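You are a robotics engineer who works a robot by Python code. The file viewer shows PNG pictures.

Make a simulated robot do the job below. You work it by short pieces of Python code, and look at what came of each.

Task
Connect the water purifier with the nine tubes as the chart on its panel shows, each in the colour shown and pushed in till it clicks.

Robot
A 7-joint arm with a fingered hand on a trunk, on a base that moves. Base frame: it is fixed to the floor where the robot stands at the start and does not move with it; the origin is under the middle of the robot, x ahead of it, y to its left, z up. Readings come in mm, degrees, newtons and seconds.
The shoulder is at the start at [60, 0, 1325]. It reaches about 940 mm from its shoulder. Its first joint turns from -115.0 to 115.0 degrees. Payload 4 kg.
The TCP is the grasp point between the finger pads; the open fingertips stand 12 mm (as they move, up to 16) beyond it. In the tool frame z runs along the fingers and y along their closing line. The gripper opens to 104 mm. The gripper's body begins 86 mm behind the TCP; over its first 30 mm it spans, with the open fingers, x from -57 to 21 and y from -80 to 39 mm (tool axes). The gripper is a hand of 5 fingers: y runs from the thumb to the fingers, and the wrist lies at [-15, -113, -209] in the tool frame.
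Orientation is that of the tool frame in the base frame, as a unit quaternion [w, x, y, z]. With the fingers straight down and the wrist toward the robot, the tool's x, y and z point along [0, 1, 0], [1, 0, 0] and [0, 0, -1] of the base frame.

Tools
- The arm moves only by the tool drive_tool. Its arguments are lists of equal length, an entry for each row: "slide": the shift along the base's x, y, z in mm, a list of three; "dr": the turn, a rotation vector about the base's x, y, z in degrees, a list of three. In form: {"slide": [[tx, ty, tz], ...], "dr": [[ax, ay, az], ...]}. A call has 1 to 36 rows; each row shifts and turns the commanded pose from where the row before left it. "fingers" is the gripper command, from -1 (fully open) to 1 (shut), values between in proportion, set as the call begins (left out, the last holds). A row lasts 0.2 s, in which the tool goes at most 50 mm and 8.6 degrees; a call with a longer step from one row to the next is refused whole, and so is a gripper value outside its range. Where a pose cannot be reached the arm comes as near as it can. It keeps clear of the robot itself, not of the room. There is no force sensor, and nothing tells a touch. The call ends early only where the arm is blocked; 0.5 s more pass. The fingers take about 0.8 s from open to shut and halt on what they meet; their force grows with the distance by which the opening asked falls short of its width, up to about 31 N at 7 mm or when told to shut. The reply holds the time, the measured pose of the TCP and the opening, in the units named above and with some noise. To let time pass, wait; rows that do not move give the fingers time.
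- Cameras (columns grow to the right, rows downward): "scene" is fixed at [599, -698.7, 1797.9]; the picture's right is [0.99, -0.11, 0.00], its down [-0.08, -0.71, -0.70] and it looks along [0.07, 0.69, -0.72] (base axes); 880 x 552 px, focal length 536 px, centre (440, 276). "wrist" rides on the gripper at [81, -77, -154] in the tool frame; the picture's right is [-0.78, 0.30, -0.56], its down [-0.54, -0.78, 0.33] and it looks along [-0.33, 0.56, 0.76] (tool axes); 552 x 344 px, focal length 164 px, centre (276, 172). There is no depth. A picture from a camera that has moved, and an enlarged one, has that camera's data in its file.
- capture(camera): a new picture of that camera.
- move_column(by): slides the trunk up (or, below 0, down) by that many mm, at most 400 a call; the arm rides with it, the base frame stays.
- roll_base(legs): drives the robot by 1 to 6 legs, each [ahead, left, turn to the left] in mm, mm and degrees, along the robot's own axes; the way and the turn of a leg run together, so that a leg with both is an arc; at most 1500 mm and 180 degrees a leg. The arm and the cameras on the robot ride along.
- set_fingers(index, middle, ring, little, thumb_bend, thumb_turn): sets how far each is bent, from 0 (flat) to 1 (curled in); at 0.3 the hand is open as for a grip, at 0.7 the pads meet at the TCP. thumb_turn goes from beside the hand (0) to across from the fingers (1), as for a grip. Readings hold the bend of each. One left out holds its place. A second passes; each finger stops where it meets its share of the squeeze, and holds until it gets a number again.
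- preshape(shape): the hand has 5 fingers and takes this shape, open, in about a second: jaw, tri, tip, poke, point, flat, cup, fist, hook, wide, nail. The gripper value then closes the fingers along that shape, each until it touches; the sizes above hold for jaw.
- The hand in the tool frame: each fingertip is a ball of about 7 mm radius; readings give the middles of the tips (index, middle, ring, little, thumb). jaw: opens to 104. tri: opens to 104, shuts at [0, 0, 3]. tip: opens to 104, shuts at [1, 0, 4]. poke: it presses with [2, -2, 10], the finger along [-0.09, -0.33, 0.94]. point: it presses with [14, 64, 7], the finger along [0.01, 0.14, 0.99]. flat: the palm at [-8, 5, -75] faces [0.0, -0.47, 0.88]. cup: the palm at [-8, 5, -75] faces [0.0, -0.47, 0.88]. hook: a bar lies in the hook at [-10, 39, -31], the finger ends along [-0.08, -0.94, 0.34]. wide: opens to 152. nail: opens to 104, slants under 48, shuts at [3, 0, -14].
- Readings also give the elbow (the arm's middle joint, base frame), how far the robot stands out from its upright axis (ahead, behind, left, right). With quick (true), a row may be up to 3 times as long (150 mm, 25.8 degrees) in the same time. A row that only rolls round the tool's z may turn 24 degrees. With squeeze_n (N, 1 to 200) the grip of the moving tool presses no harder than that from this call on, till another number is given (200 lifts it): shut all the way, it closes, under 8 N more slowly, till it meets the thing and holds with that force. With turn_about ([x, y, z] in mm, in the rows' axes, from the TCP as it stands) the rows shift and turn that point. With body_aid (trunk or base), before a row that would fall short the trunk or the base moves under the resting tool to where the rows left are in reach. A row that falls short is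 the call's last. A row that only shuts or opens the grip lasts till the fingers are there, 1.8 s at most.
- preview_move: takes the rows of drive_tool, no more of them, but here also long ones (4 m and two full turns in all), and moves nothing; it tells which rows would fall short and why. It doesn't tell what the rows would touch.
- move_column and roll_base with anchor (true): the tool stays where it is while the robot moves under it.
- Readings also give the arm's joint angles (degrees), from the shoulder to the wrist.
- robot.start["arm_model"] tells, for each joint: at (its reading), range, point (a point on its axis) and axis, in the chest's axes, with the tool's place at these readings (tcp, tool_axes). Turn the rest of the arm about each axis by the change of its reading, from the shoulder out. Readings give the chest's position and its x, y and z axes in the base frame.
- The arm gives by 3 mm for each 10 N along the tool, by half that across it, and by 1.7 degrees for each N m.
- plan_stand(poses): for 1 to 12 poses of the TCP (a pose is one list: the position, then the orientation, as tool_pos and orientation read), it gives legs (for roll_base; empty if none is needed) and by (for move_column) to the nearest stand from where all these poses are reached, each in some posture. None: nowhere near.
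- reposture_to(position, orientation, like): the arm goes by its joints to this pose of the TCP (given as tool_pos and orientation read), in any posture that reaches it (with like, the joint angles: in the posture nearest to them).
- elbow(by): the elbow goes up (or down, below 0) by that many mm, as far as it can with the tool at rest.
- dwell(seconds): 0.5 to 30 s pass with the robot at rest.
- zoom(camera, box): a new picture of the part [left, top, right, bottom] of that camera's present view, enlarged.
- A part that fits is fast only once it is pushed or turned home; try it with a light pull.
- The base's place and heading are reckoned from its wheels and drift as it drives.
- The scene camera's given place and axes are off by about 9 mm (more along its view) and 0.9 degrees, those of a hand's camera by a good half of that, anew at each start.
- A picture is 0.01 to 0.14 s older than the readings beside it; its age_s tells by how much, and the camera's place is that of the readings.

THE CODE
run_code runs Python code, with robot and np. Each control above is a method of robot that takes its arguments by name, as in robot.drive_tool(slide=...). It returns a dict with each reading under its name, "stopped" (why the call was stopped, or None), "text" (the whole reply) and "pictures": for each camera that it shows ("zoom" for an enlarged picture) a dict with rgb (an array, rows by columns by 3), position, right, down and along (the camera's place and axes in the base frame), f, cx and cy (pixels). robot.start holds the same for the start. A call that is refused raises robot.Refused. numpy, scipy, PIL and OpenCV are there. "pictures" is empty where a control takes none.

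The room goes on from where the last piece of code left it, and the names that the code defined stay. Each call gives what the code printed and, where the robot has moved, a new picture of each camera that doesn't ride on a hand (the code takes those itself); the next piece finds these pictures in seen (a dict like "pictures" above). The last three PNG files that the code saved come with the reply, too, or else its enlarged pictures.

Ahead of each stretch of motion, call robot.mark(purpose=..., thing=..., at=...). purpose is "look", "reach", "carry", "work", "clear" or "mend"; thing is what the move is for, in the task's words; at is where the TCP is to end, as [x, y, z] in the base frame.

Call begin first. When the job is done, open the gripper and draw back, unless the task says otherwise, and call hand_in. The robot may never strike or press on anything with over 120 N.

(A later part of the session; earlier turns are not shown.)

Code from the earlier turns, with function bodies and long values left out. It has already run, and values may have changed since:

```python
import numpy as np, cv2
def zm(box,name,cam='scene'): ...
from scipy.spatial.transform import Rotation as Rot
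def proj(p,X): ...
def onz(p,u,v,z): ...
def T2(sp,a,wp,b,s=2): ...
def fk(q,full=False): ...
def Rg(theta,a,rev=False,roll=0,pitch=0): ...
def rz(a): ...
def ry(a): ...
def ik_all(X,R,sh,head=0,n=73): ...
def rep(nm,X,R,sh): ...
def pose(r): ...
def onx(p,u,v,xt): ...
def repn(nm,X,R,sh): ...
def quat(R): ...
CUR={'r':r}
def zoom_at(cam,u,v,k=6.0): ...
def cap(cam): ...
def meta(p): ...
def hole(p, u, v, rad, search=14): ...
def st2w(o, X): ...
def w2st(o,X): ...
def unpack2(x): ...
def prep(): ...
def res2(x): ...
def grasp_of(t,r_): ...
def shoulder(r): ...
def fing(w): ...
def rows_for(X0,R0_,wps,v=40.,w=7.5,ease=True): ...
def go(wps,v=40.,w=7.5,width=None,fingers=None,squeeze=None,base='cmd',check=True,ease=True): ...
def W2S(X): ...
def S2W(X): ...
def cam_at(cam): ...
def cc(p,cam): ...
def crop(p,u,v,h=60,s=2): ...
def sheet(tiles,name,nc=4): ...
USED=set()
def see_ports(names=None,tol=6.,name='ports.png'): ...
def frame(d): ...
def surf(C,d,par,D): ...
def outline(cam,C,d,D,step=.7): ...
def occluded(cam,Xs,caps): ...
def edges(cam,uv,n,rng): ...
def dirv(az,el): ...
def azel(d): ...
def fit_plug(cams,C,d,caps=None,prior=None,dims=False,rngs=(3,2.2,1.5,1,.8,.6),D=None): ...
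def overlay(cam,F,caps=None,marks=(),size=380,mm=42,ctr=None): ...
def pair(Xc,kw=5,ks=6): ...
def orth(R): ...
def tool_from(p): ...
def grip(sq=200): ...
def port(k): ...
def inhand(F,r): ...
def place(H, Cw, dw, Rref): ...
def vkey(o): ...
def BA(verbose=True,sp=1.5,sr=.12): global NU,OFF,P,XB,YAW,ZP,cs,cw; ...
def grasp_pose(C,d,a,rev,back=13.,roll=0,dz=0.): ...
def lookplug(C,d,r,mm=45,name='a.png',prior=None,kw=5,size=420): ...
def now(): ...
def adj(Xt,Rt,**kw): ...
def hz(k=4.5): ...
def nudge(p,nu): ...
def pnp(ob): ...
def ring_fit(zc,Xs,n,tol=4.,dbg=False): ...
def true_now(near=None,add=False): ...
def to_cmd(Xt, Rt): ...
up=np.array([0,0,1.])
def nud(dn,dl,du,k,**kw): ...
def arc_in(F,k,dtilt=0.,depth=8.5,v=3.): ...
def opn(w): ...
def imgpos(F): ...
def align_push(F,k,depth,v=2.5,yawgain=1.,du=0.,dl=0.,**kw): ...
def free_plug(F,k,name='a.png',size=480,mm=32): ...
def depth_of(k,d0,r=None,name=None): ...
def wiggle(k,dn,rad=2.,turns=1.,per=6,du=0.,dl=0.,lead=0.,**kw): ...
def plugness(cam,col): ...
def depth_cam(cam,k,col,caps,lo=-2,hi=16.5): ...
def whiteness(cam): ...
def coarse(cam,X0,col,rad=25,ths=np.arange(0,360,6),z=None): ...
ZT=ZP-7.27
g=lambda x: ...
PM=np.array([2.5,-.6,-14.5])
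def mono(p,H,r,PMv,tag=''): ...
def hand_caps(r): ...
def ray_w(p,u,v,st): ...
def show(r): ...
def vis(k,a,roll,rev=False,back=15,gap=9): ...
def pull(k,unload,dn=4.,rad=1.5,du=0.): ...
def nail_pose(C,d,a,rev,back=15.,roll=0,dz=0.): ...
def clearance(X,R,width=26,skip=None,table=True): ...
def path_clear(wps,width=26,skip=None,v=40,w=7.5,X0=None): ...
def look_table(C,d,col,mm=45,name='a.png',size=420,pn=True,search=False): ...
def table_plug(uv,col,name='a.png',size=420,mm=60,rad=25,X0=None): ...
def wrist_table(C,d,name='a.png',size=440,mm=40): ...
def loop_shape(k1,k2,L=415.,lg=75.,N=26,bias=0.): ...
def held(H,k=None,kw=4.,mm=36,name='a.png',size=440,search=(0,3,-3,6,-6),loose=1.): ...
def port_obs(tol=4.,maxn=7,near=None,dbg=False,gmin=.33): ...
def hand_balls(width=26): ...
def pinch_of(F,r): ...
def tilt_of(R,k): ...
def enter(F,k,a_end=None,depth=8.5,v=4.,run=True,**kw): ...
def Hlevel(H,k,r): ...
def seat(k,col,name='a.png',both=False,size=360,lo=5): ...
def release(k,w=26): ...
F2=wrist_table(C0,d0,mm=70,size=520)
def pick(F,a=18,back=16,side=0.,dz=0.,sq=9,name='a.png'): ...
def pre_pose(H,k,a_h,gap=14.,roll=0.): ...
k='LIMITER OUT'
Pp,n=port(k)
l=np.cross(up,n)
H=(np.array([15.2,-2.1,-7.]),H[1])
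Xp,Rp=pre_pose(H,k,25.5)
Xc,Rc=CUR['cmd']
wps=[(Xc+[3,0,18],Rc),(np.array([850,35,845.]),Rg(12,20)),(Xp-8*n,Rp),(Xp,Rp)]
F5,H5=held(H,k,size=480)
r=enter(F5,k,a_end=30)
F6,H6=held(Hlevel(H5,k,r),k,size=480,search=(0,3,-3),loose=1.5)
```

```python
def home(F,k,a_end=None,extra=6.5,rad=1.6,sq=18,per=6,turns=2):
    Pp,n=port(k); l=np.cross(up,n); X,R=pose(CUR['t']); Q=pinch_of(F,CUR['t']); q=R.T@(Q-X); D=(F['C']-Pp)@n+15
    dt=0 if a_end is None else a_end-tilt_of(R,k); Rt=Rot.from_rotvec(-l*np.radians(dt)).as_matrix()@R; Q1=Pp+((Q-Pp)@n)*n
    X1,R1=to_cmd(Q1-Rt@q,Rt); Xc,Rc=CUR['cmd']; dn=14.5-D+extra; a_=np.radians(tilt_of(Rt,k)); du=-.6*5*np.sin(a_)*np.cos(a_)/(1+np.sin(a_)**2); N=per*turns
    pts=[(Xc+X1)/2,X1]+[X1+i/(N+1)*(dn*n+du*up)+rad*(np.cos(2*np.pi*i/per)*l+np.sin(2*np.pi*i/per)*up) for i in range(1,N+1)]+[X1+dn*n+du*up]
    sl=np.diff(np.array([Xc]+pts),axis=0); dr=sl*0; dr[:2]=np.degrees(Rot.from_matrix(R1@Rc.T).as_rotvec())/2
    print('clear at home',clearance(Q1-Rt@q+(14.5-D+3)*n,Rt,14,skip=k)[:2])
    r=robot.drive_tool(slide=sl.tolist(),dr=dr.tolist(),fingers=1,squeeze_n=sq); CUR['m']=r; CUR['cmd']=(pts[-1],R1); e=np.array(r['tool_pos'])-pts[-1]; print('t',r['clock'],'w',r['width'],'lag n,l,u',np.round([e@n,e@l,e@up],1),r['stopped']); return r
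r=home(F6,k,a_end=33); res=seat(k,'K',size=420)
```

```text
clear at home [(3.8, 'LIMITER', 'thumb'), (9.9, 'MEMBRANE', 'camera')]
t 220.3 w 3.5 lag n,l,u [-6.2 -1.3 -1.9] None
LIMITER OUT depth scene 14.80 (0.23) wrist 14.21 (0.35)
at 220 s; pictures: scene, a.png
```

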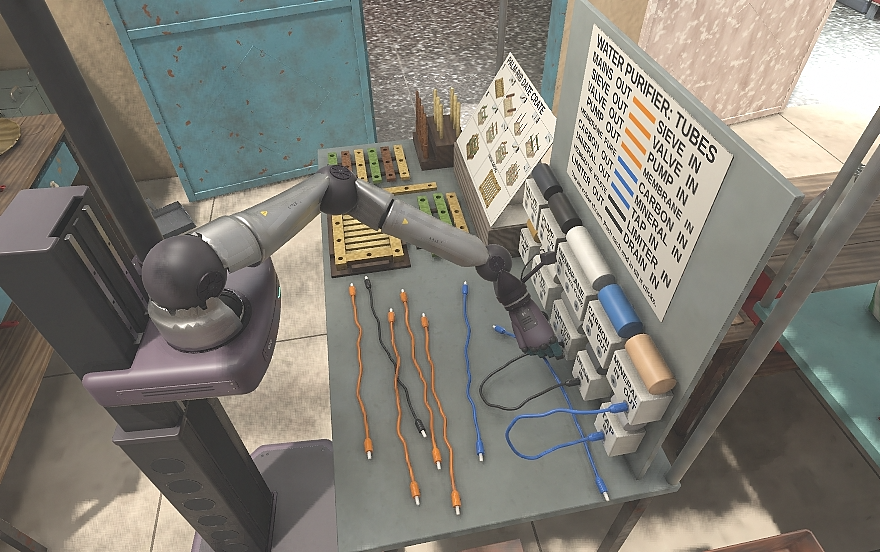

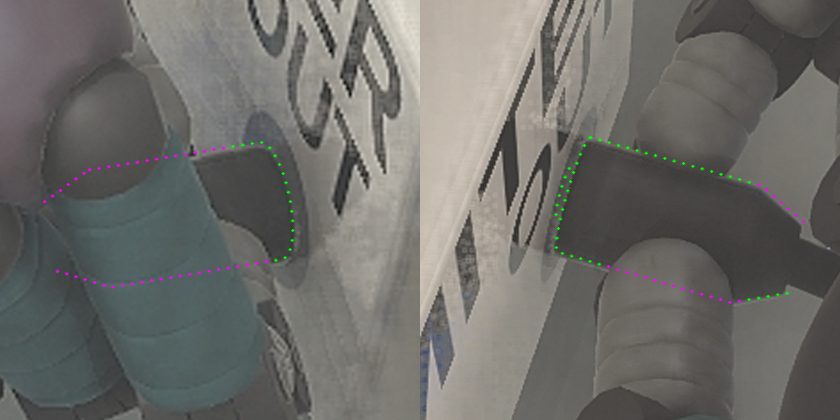

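```python
r=pull(k,7.2,3.5,du=1.2); res=seat(k,'K',size=300)
z=zm([440,265,660,515],'b.png')
```

```text
t 222.0 w 2.8 lag n,l,u [ 3.4 -0.8 -1.9] None
LIMITER OUT depth scene 14.77 (0.21) wrist 16.24 (0.47)
at 222 s; pictures: scene, a.png, b.png
```

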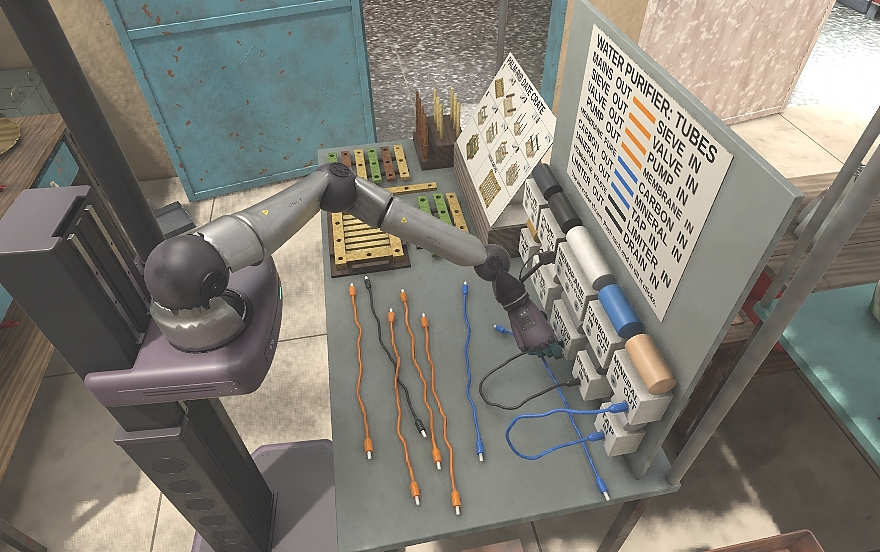

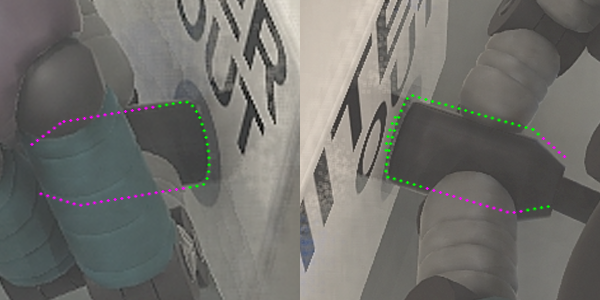

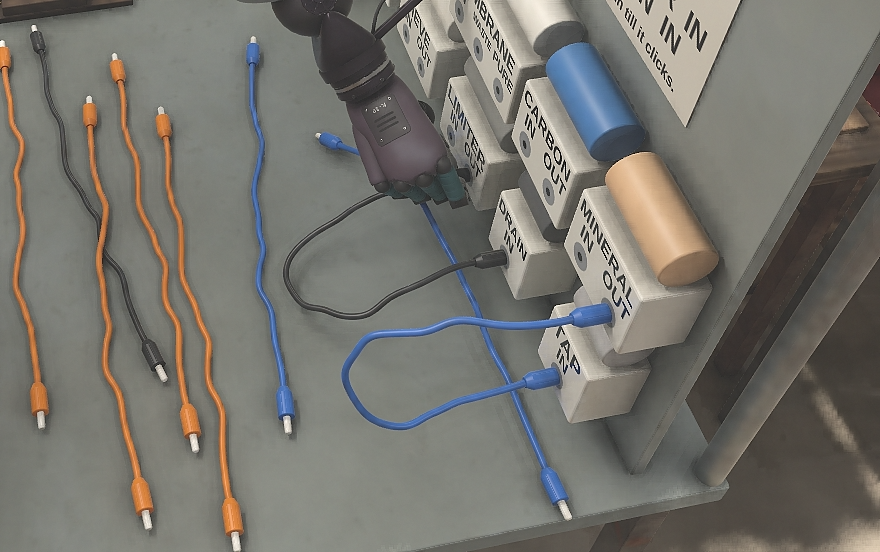

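```python
from PIL import Image
r=robot.capture(camera='scene'); Image.fromarray(r['pictures']['scene']['rgb']).resize((1320,828)).save('s.png')
z=robot.zoom(camera='scene',box=[330,250,650,530]); Image.fromarray(z['pictures']['zoom']['rgb']).save('z.png'); print(z['pictures']['zoom']['rgb'].shape)
print(r['tool_pos'],r['orientation'],r.get('joints'),r.keys())
```

```text
(552, 880, 3)
Traceback (most recent call last):
  File "code104", line 4, in <module>
    print(r['tool_pos'],r['orientation'],r.get('joints'),r.keys())
          ~^^^^^^^^^^^^
KeyError: 'tool_pos'
at 222 s; pictures: s.png, z.png
```

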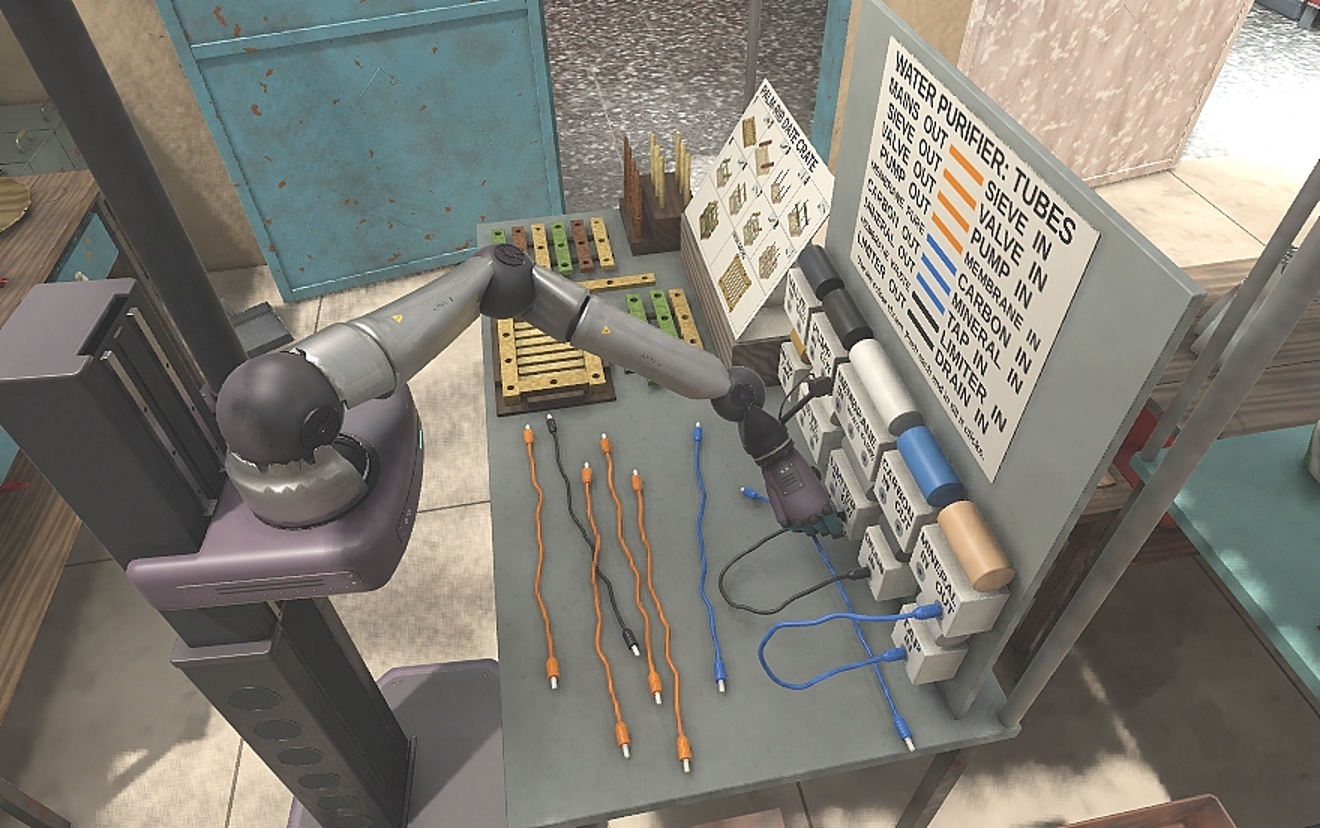

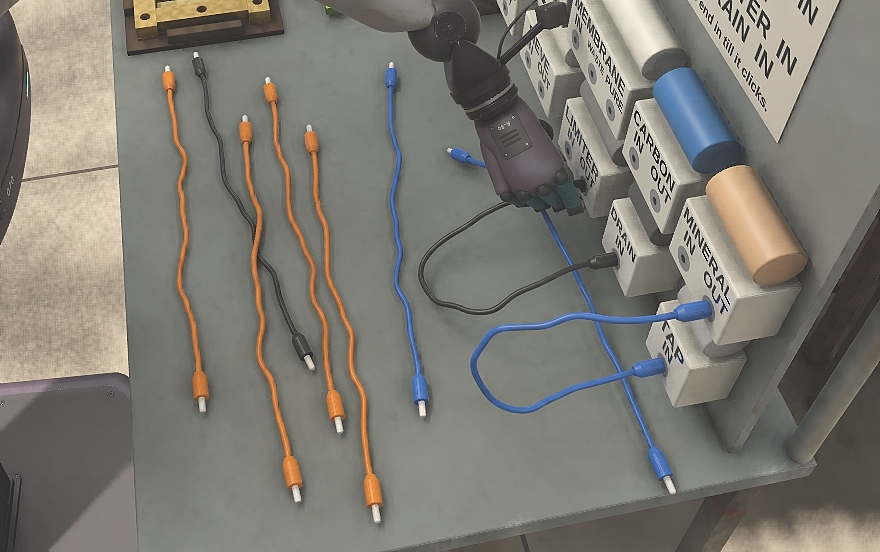

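```python
zm([470,290,617,382],'a.png'); r=robot.capture(camera='wrist'); Image.fromarray(r['pictures']['wrist']['rgb']).resize((1104,688)).save('b.png')
print(CUR['cmd'], CUR['m'].keys()); print(CUR['m']['text'])
```

```text
(array([900.6958867 , -27.26779826, 869.27939412]), array([[ 0.83542558,  0.06003205,  0.54631515],
       [ 0.04725696, -0.9981816 ,  0.03742019],
       [ 0.54756814, -0.00544458, -0.83674338]])) dict_keys(['stopped', 'text', 'clock', 'tool_pos', 'orientation', 'width', 'shape', 'bend', 'fingertips', 'joint angles', 'elbow', "joints allow a turn about the tool's z of", 'trunk travel left (down, up)', 'robot x, y, heading', 'stands out', 'chest position', 'chest axes', 'pictures'])
clock: 222.0
tool_pos: [904.1, -27.8, 867.4]
orientation: [-0.006, 0.958, 0.029, 0.284]
width: 2.8
shape: nail
bend: [0.74, 1.0, 1.0, 1.0, 0.5, 1.0]
fingertips: [[2.3, 9.9, -10.5], [-7.3, -2.0, -59.7], [-25.3, -4.0, -64.8], [-37.3, -5.5, -70.6], [2.9, -14.2, -14.7]]
joint angles: [-54.8, 100.0, -69.8, 72.5, 48.9, 31.9, 108.6]
elbow: [461.8, 190.1, 1169.0]
joints allow a turn about the tool's z of: [120.0, -90.0]
trunk travel left (down, up): [-810.0, 180.0]
robot x, y, heading: [204.3, -92.9, -0.1]
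stands out: [707.0, 276.0, 352.0, 276.0]
chest position: [206.7, -86.4, 1228.4]
chest axes: [[1.0, -0.0074, -0.0029], [0.0074, 1.0, -0.0015], [0.0029, 0.0015, 1.0]]
at 222 s; pictures: a.png, b.png
```

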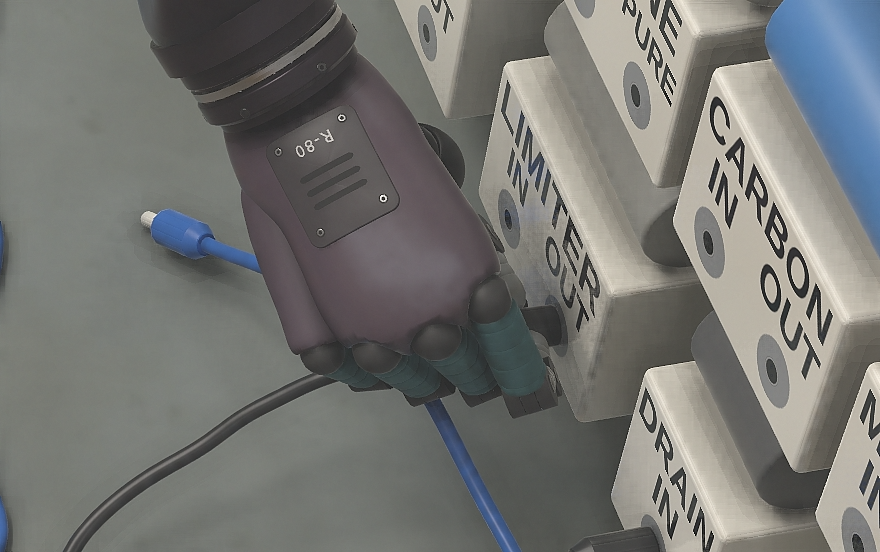

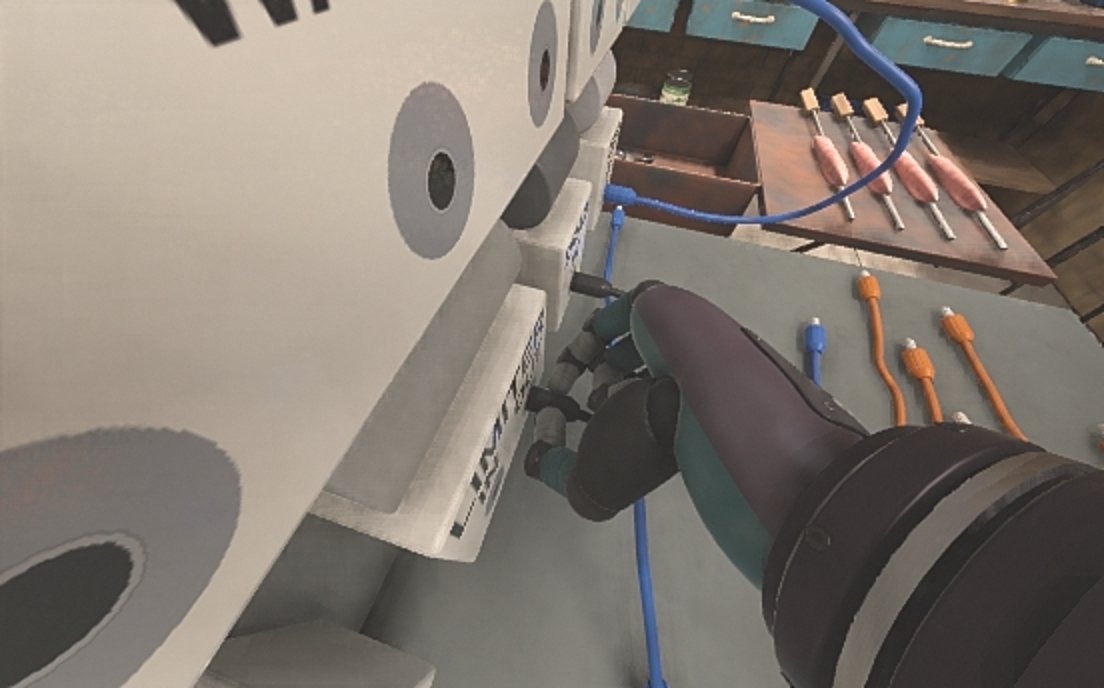

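```python
USED.add('LIMITER OUT')
Ff=table_plug((465,288),'B')
Xg,Rgr=nail_pose(Ff['C'],Ff['d'],15,False,back=16,roll=-3); print(Xg)
Xc,Rc=CUR['cmd']; Pp,n=port('LIMITER OUT')
w0=(Xc-14*n+30*up,Rc)
wps=[w0,(np.array([835,40,935.]),Rg(25,25,False,0)),(np.array([755,180,890.]),Rg(75,17,False,-2)),(Xg+[0,0,30],Rgr)]
print(path_clear(wps,skip='LIMITER OUT'))
sl_,dr=rows_for(Xc,Rc,wps,36); print(len(sl_)); print(robot.preview_move(slide=sl_.tolist(),dr=dr.tolist())['text'])
```

```text
plug [742.  234.5 808.1] [80.9 -0. ] [(93, 120)] 2.79
[741.0522778  219.8321323  795.20834148]
[(14.3, 'LIMITER', 'thumb', 0), (21.0, 'MEMBRANE', 'camera', 0), (23.2, 'DRAIN', 'index', 0), (38.1, 'table', 'ring', 14)]
15
every row is in reach
fingertips at the last pose, as now bent (base frame): [[749.0, 218.0, 836.0], [733.0, 197.0, 879.0], [728.0, 179.0, 880.0], [724.0, 167.0, 883.0], [726.0, 220.0, 838.0]]
at 222 s; pictures: scene, a.png
```

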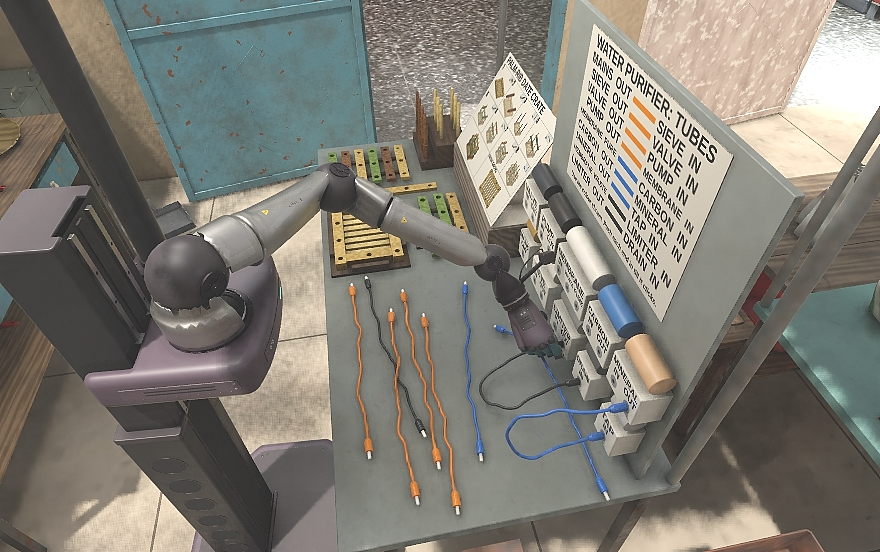

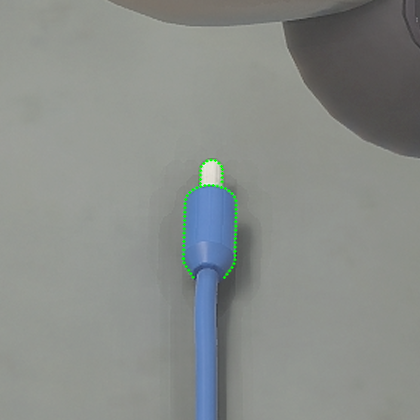

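```python
w0=release('LIMITER OUT')
robot.mark(purpose='reach',thing='blue tube (first end, for MINERAL IN)',at=Xg.round().tolist())
wps[0]=w0
go(wps,v=36)
F2=wrist_table(Ff['C'],Ff['d'])
zm([470,290,617,382],'b.png')
```

```text
t 222.9 pos [902.8 -27.7 869.2] w 27.5 q [-55, 100, -70, 72, 49, 32, 108]  
   err [ 0.6 -0.6 -0.1] [-0.5   0.15 -0.03] 1 rows
t 226.6 pos [741.2 218.1 822.1] w 27.4 q [-57, 74, -25, 94, 20, -18, 49]  
   err [ 0.1 -1.7 -3.1] [-0.02 -0.32  0.12] 15 rows
plug (hand camera) [741.3 234.9 808.1] [80.2  0. ] [(83, 121)]
at 227 s; pictures: scene, a.png, b.png
```

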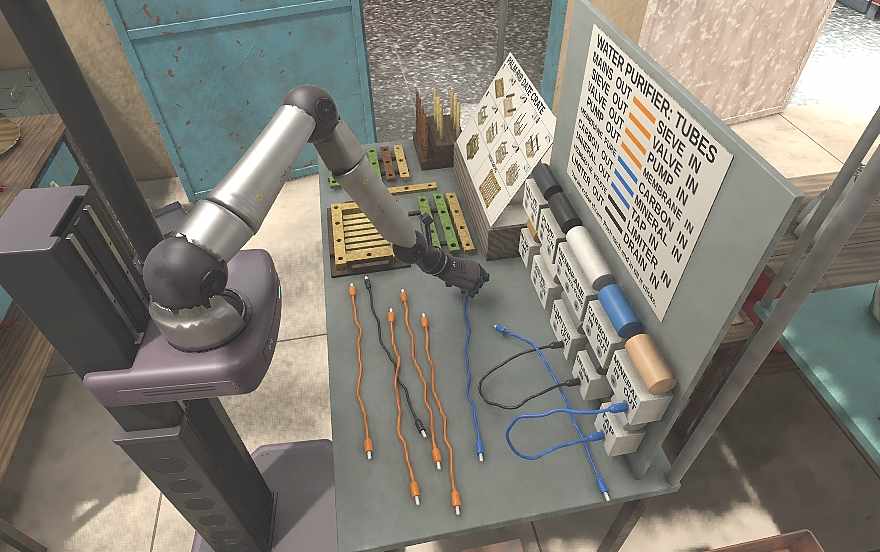

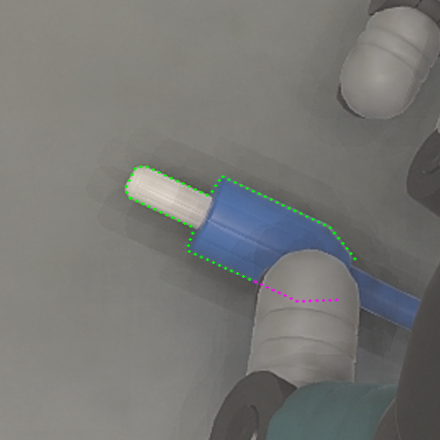

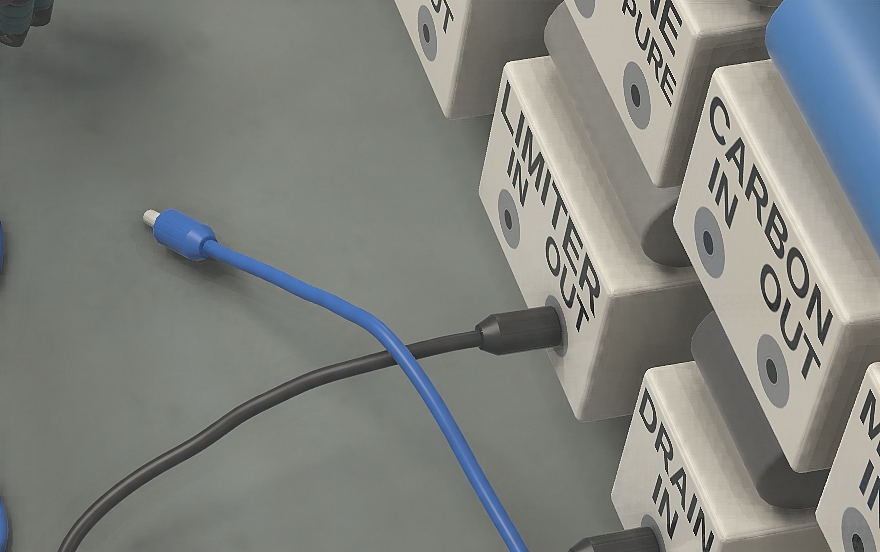

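```python
H=pick(F2,a=15,back=16,side=0,sq=9); print(H)
k='MINERAL IN'; Pp,n=port(k); Xp,Rp=pre_pose(H,k,25.5); print(Xp,clearance(Xp,Rp,14))
```

```text
t 227.8 pos [741.8 219.8 797. ] w 27.4 q [-58, 78, -25, 91, 23, -18, 49]  
   err [ 2.   0.6 -1.5] [-0.2  -0.38  0.18] 4 rows
t 229.3 pos [741.3 219.7 796.6] w 9.6 q [-58, 78, -25, 91, 23, -18, 49]  
   tips [3.6, 11.4, -14.6] [3.6, -14.6, -15.0]
plug (hand camera) [742.5 235.4 808.2] [79.8  0. ] [(86, 104)]
in hand [16.9 -1.2 -8.2] [0.967 0.008 0.256] axis pt [  1.9  -1.3 -12.2]
(array([16.16698131, -0.4759309 , -6.83233372]), array([0.96671507, 0.00798611, 0.25573072]))
[ 888.82658159 -216.85680674  999.32470066] [(12.9, 'plug MINERAL OUT', 'index'), (35.3, 'MINERAL', 'index'), (35.8, 'CARBON', 'thumb')]
at 229 s; pictures: scene, a.png
```

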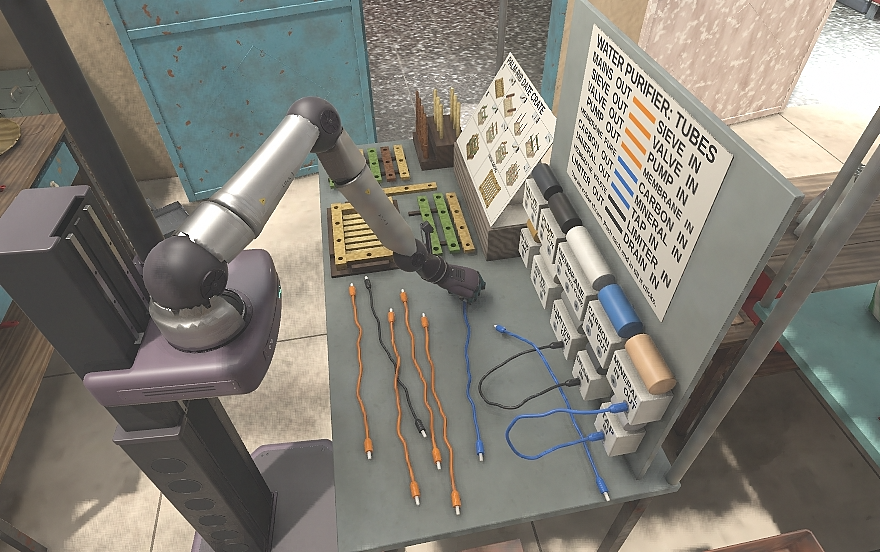

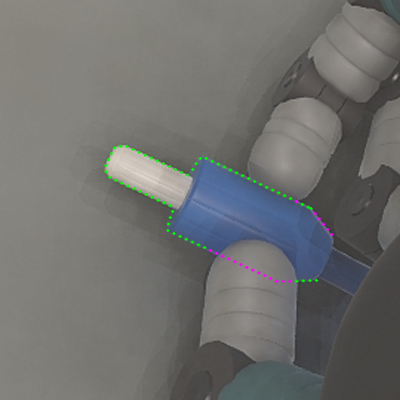

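```python
import cv2
def topmap(name='m.png',x0=400,x1=960,y0=-380,y1=400,s=1.3,z=None,marks=[]):
    z=ZT+4 if z is None else z
    cam=cc(robot.zoom(camera='scene',box=[300,215,780,516+0])['pictures']['zoom'],'scene')
    xs=np.arange(x0,x1,1/s); ys=np.arange(y1,y0,-1/s); Xg_,Yg_=np.meshgrid(xs,ys); Pw=np.stack([Xg_,Yg_,np.full_like(Xg_,z)],-1)-cam['position']
    zc=Pw@cam['along']; u=cam['cx']+cam['f']*(Pw@cam['right'])/zc; v=cam['cy']+cam['f']*(Pw@cam['down'])/zc
    im=cv2.remap(np.ascontiguousarray(cam['rgb']),u.astype('f4'),v.astype('f4'),cv2.INTER_CUBIC)
    for x in range(int(np.ceil(x0/100)*100),x1,100):
        for y in range(int(np.ceil(y0/100)*100),y1,100):
            p=(int((x-x0)*s),int((y1-y)*s)); cv2.drawMarker(im,p,(255,255,0),cv2.MARKER_CROSS,8,1)
            if y==0 or x==500: cv2.putText(im,f'{x},{y}',(p[0]+3,p[1]-3),0,.38,(255,255,0),1)
    for m in marks: cv2.circle(im,(int((m[0]-x0)*s),int((y1-m[1])*s)),4,(255,0,255),1)
    Image.fromarray(im).save(name)
topmap()
```

```text
at 229 s; pictures: m.png
```

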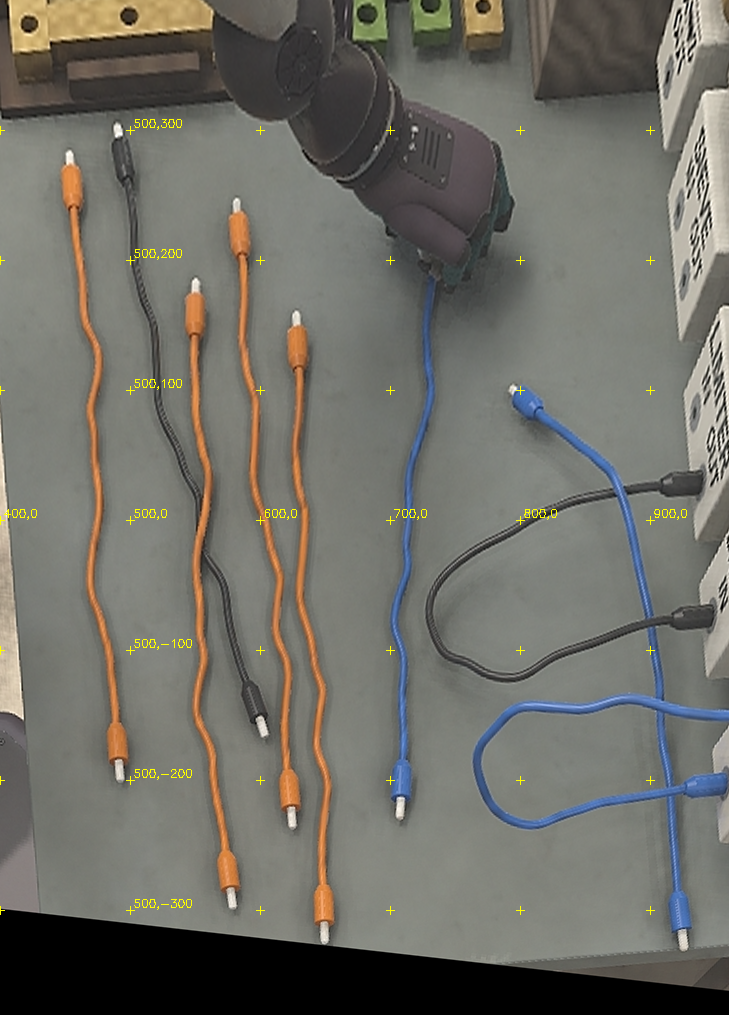

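```python
robot.mark(purpose='carry',thing='blue tube to MINERAL IN',at=Xp.round().tolist())
Xc,Rc=CUR['cmd']
wps=[(Xc+[0,0,18],Rc),(np.array([752,190,1000.]),Rg(65,17,False,-2)),(np.array([765,90,1185.]),Rg(40,20,False,0))]
print(path_clear(wps,14))
go(wps,v=36)
r=robot.capture(camera='wrist'); Image.fromarray(r['pictures']['wrist']['rgb']).resize((1104,688)).save('b.png')
```

```text
[(22.0, 'table', 'ring', 0), (84.8, 'crate', 'thumb', 0), (104.2, 'PUMP', 'index', 5), (107.1, 'VALVE', 'index', 4)]
t 232.7 pos [ 765.5   89.9 1183.3] w 8.3 q [-84, 46, -79, 102, 26, 36, 62]  
   err [ 0.5 -0.1 -1.7] [-0.26 -0.2   0.2 ] 14 rows
at 233 s; pictures: scene, b.png
```

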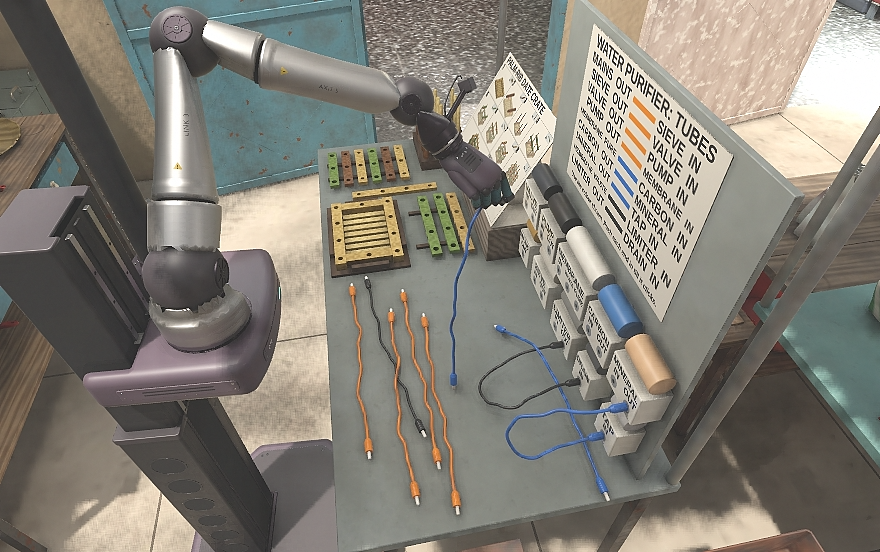

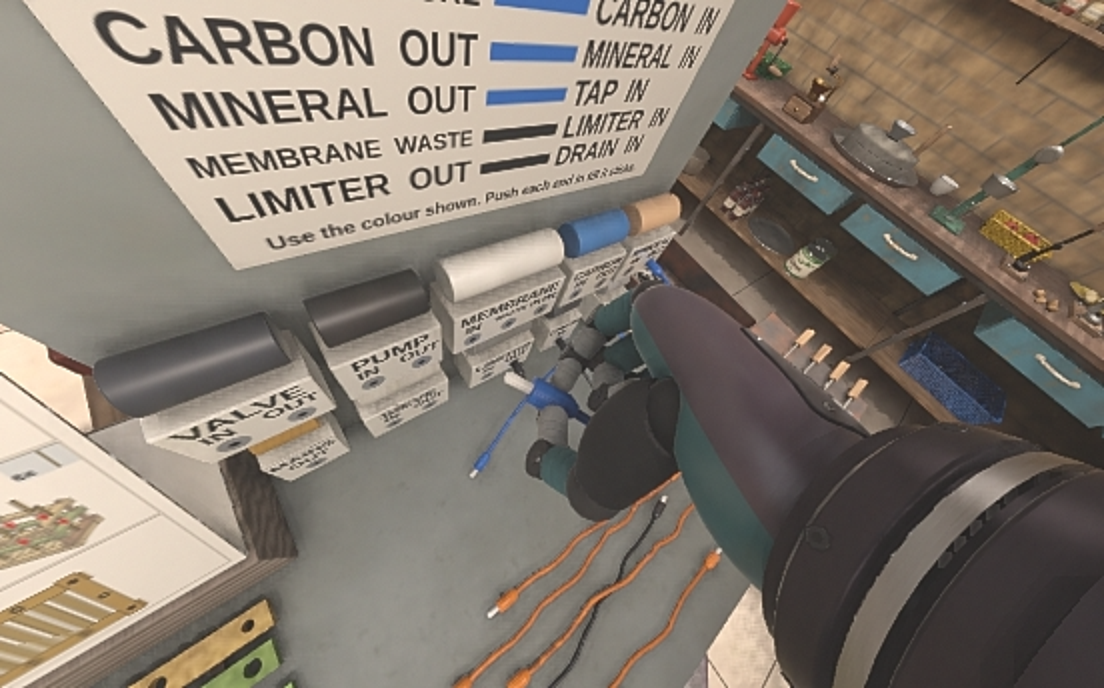

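```python
F4,H4=held(H,None,size=400,loose=2)
sc_=cam_at('scene'); wc=cam_at('wrist')
def tri(c1,uv1,c2,uv2):
    A=np.zeros((3,3)); b=np.zeros(3)
    for c,uv in ((c1,uv1),(c2,uv2)):
        d=c['along']+c['right']*(uv[0]-c['cx'])/c['f']+c['down']*(uv[1]-c['cy'])/c['f']; d/=np.linalg.norm(d); M=np.eye(3)-np.outer(d,d); A+=M; b+=M@c['position']
    return np.linalg.solve(A,b)
print(tri(sc_,(495,326.5),wc,(235.5,238.5)),tri(sc_,(505,331),wc,(243,227)))
print(onz(sc_,453,391,ZT+3))
zm([420,340,520,403],'b.png')
```

```text
pnp 7 [ 0.45 -1.15 -0.87 -0.   -0.    0.  ] res px 1.3
plug azel [40.   9.7] q [(0, 0), (78, 101)] sd [0.64 0.61 1.79 1.53 3.12] | in hand [16.7 -0.3 -7.9] [0.984 0.008 0.18 ]
[794.25950955 103.98395367 798.06640042] [811.24521437  72.01672081 817.83588749]
[672.73551409 -65.99508388 803.80983061]
at 233 s; pictures: a.png, b.png
```

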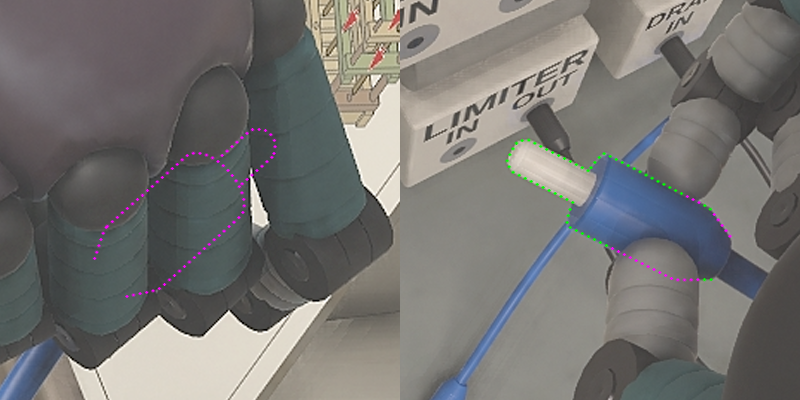

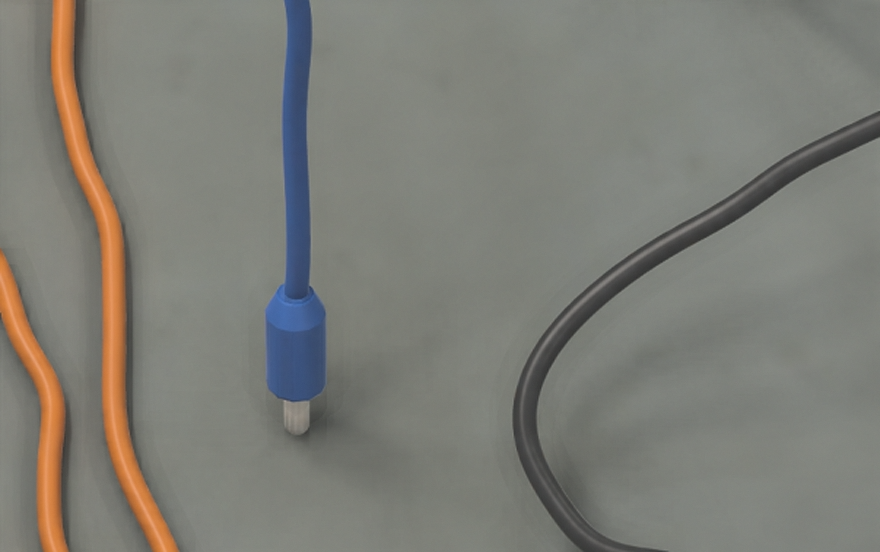

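```python
H=(H4[0],H4[1]); Xp,Rp=pre_pose(H,k,24)
wps=[(np.array([830,-50,1165.]),Rg(18,22,False,0)),(np.array([865,-175,1060.]),Rg(6,24,False,0)),(Xp-8*n+3*up,Rp),(Xp,Rp)]
print(Xp,path_clear(wps,14))
go(wps,v=34)
F5,H5=held(H,k,size=480)
```

```text
[ 888.60277798 -216.67525593  997.69233542] [(12.6, 'plug MINERAL OUT', 'index', 11), (35.0, 'MINERAL', 'index', 11), (35.5, 'CARBON', 'thumb', 11), (59.6, 'MINERAL can', 'index', 8)]
t 236.0 pos [ 888.4 -219.   995.4] w 7.9 q [-34, 72, -60, 84, 40, 24, 73]  
   err [-0.2 -2.3 -2.3] [-0.32  0.18  0.28] 14 rows
pnp 3 [-0.12  0.96  0.09  0.01 -0.01 -0.02] res px 0.4
plug azel [ 6.  13.3] q [(23, 33), (68, 106)] sd [0.14 0.18 0.35 0.99 1.66] | in hand [18.2 -1.6 -8.8] [ 0.984 -0.009  0.18 ]
  rel. to port (in, left, up): tip [-12.24   2.31  -0.55] shoulder [-26.83   1.95  -3.99]
at 236 s; pictures: scene, a.png
```

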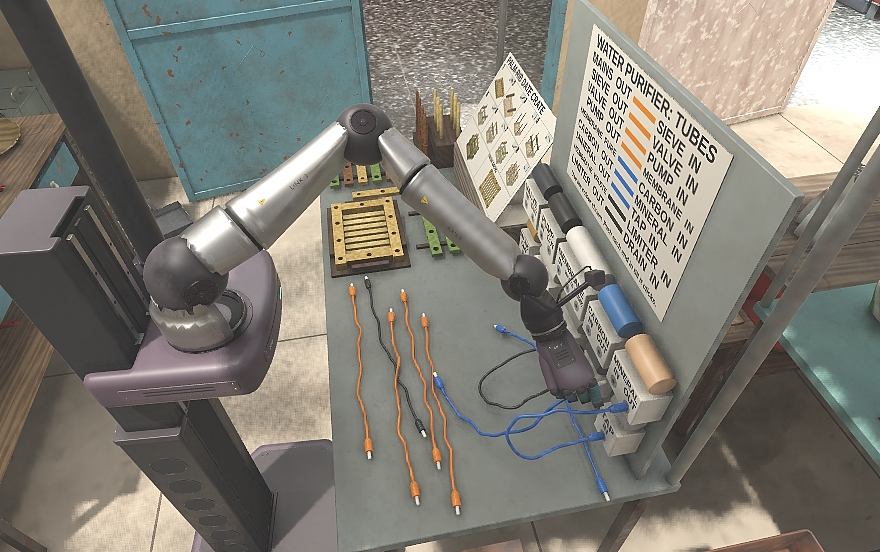

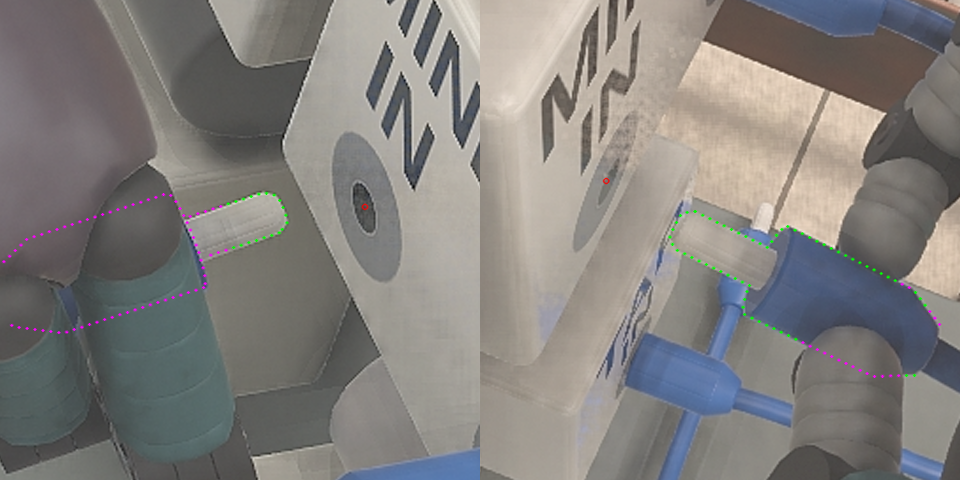

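```python
robot.mark(purpose='work',thing='push blue tube into MINERAL IN',at=(Xp+29*n).round().tolist())
r=enter(F5,k,a_end=27)
F6,H6=held(Hlevel(H5,k,r),k,search=(0,3,-3),loose=1.5,size=480)
```

```text
clear at end [(2.9, 'plug MINERAL OUT', 'index'), (14.7, 'CARBON', 'thumb'), (15.2, 'MINERAL', 'index')] home [(2.6, 'plug MINERAL OUT', 'index'), (6.0, 'CARBON', 'thumb')]
t 237.9 pos [ 909.2 -218.3 1003.3] w 7.7 q [-33, 74, -62, 81, 40, 25, 77]  
   err [ 0.  -1.6 -2.4] [-0.36  0.5  -0.06] 8 rows
pnp 1 [ 0.96  0.46  0.08 -0.   -0.01  0.  ] res px 0.0
plug azel [2.5 1.1] q [(14, 34), (62, 118)] sd [0.2  0.18 0.38 1.   2.36] | in hand [14.8 -1.6 -5. ] [0.9   0.019 0.436]
  rel. to port (in, left, up): tip [ 5.66 -0.34 -0.41] shoulder [-9.33  0.19 -0.7 ]
at 238 s; pictures: scene, a.png
```

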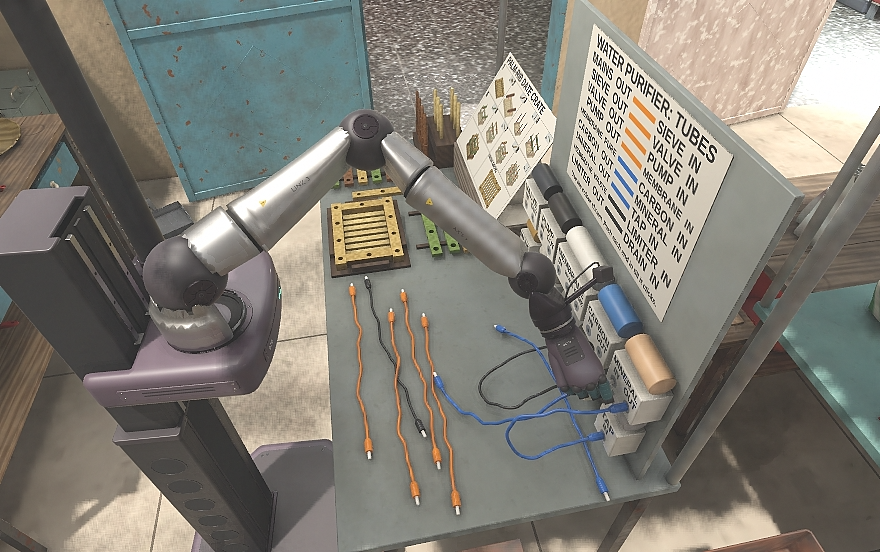

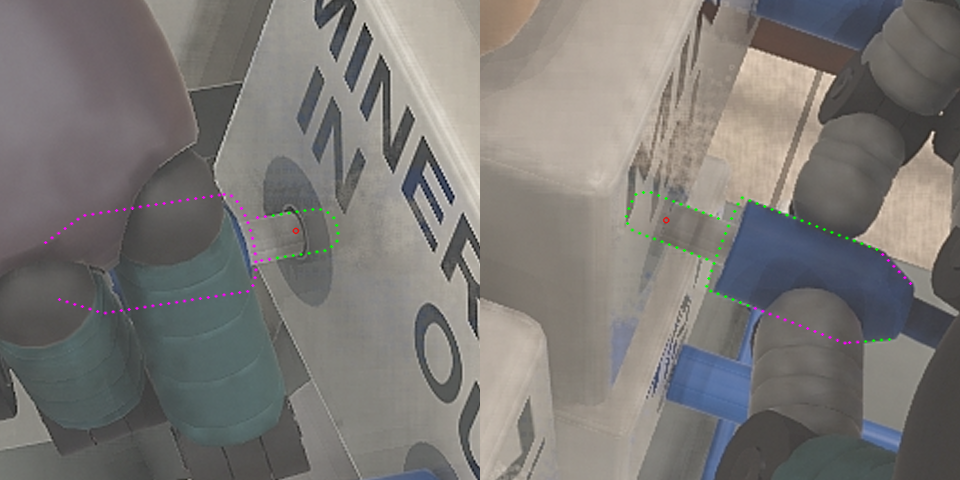

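```python
r=home(F6,k,a_end=29); res=seat(k,'B')
```

```text
clear at home [(2.4, 'plug MINERAL OUT', 'index'), (4.1, 'CARBON', 'thumb')]
t 241.7 w 7.8 lag n,l,u [-3.6 -1.7 -1. ] None
MINERAL IN depth scene nan (0.00) wrist 12.89 (0.66)
at 242 s; pictures: scene, a.png
```

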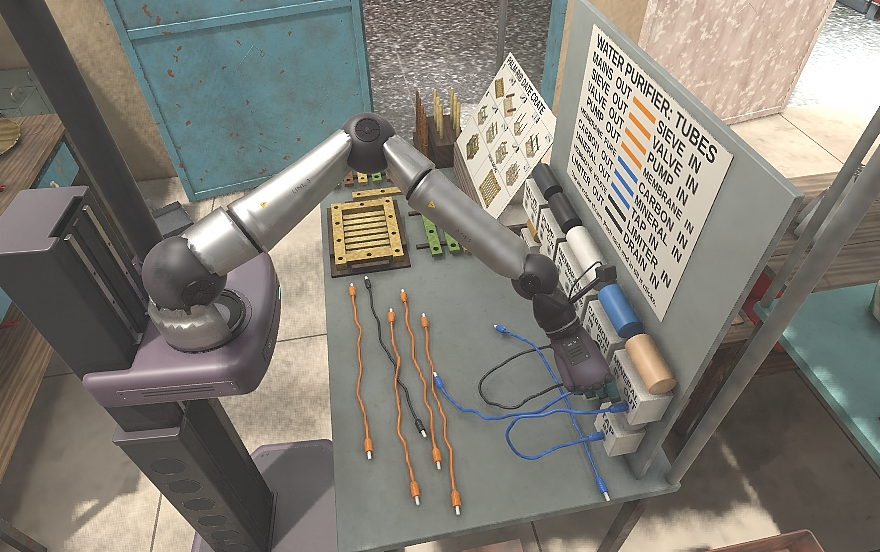

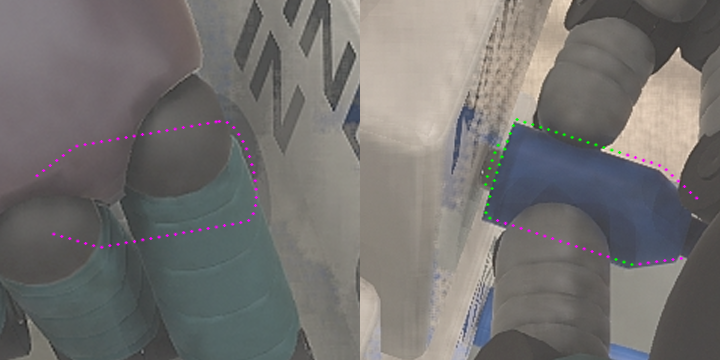

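```python
wc=cam_at('wrist'); u,v=proj(wc,Pp-4*n); print(u,v)
zm([u-28,v-17.5,u+28,v+17.5],'a.png','wrist')
print(clearance(*pose(CUR['m']),14,skip=k), CUR['m']['fingertips'])
F7,H7=held(H6,k,search=(0,),loose=2,name='b.png')
```

```text
271.6974212938764 199.47464397163426
[(0.4, 'plug MINERAL OUT', 'index'), (4.3, 'MINERAL', 'index'), (4.9, 'CARBON', 'thumb')] [[3.0, 10.3, -13.4], [-9.1, -2.3, -57.8], [-24.7, -3.4, -65.2], [-36.7, -5.0, -70.1], [1.5, -13.4, -14.8]]
plug azel [0.6 3.1] q [(4, 41), (36, 119)] sd [0.55 0.35 0.73 1.93 4.02] | in hand [15.  -1.7 -4.6] [0.895 0.058 0.442]
  rel. to port (in, left, up): tip [19.14 -0.68  2.  ] shoulder [4.2  0.37 1.18]
at 242 s; pictures: a.png, b.png
```

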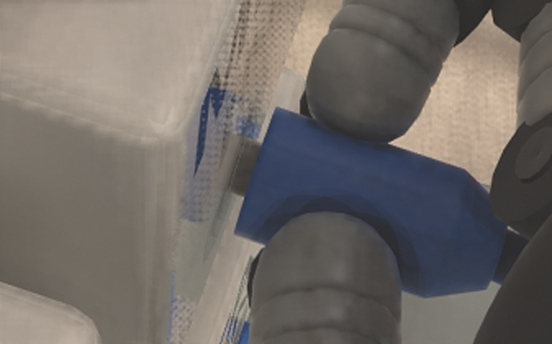

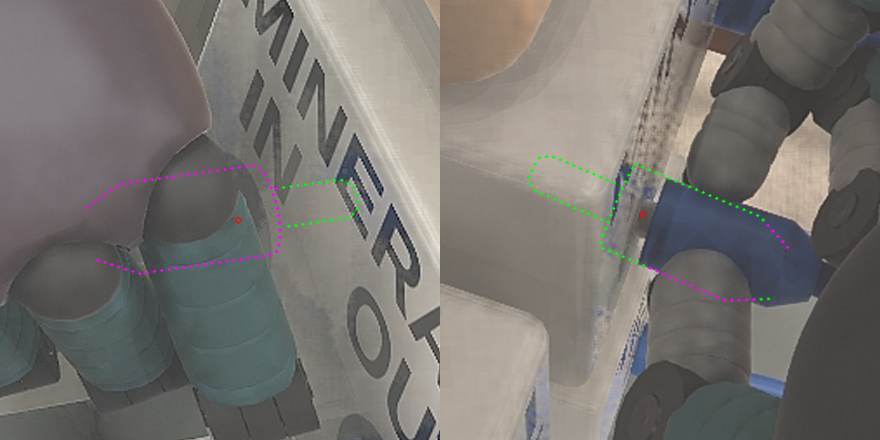

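```python
r=wiggle(k,3.5,rad=1.2,turns=1,du=-.6,fingers=1,squeeze_n=28); res=seat(k,'B',name=None)
wc=cam_at('wrist'); u,v=proj(wc,Pp-4*n); zm([u-28,v-17.5,u+28,v+17.5],'a.png','wrist'); print(clearance(*pose(CUR['m']),14,skip=k))
```

```text
t 243.3 w 7.9 lag n,l,u [-5.5 -0.6  0.1] None
MINERAL IN depth scene nan (0.00) wrist 13.93 (0.40)
[(1.2, 'plug MINERAL OUT', 'middle'), (2.7, 'MINERAL', 'index'), (3.0, 'CARBON', 'thumb')]
at 243 s; pictures: scene, a.png
```

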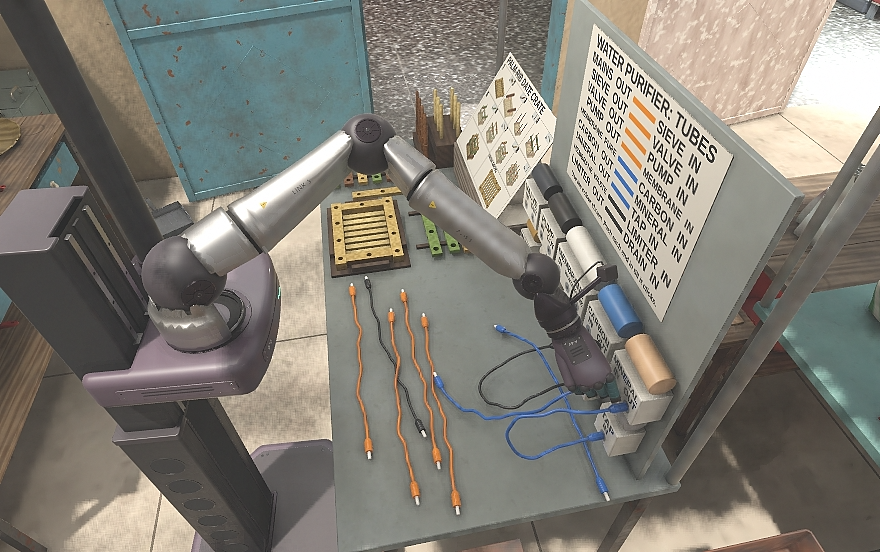

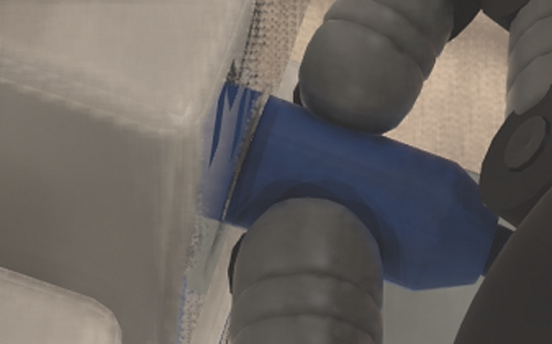

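```python
r=pull(k,6.0,3.5,du=1.4); res=seat(k,'B',name='b.png')
wc=cam_at('wrist'); u,v=proj(wc,Pp-4*n); zm([u-28,v-17.5,u+28,v+17.5],'a.png','wrist')
```

```text
t 245.3 w 6.3 lag n,l,u [ 1.5 -0.2 -1.6] None
MINERAL IN depth scene nan (0.00) wrist 13.20 (0.34)
at 245 s; pictures: scene, b.png, a.png
```

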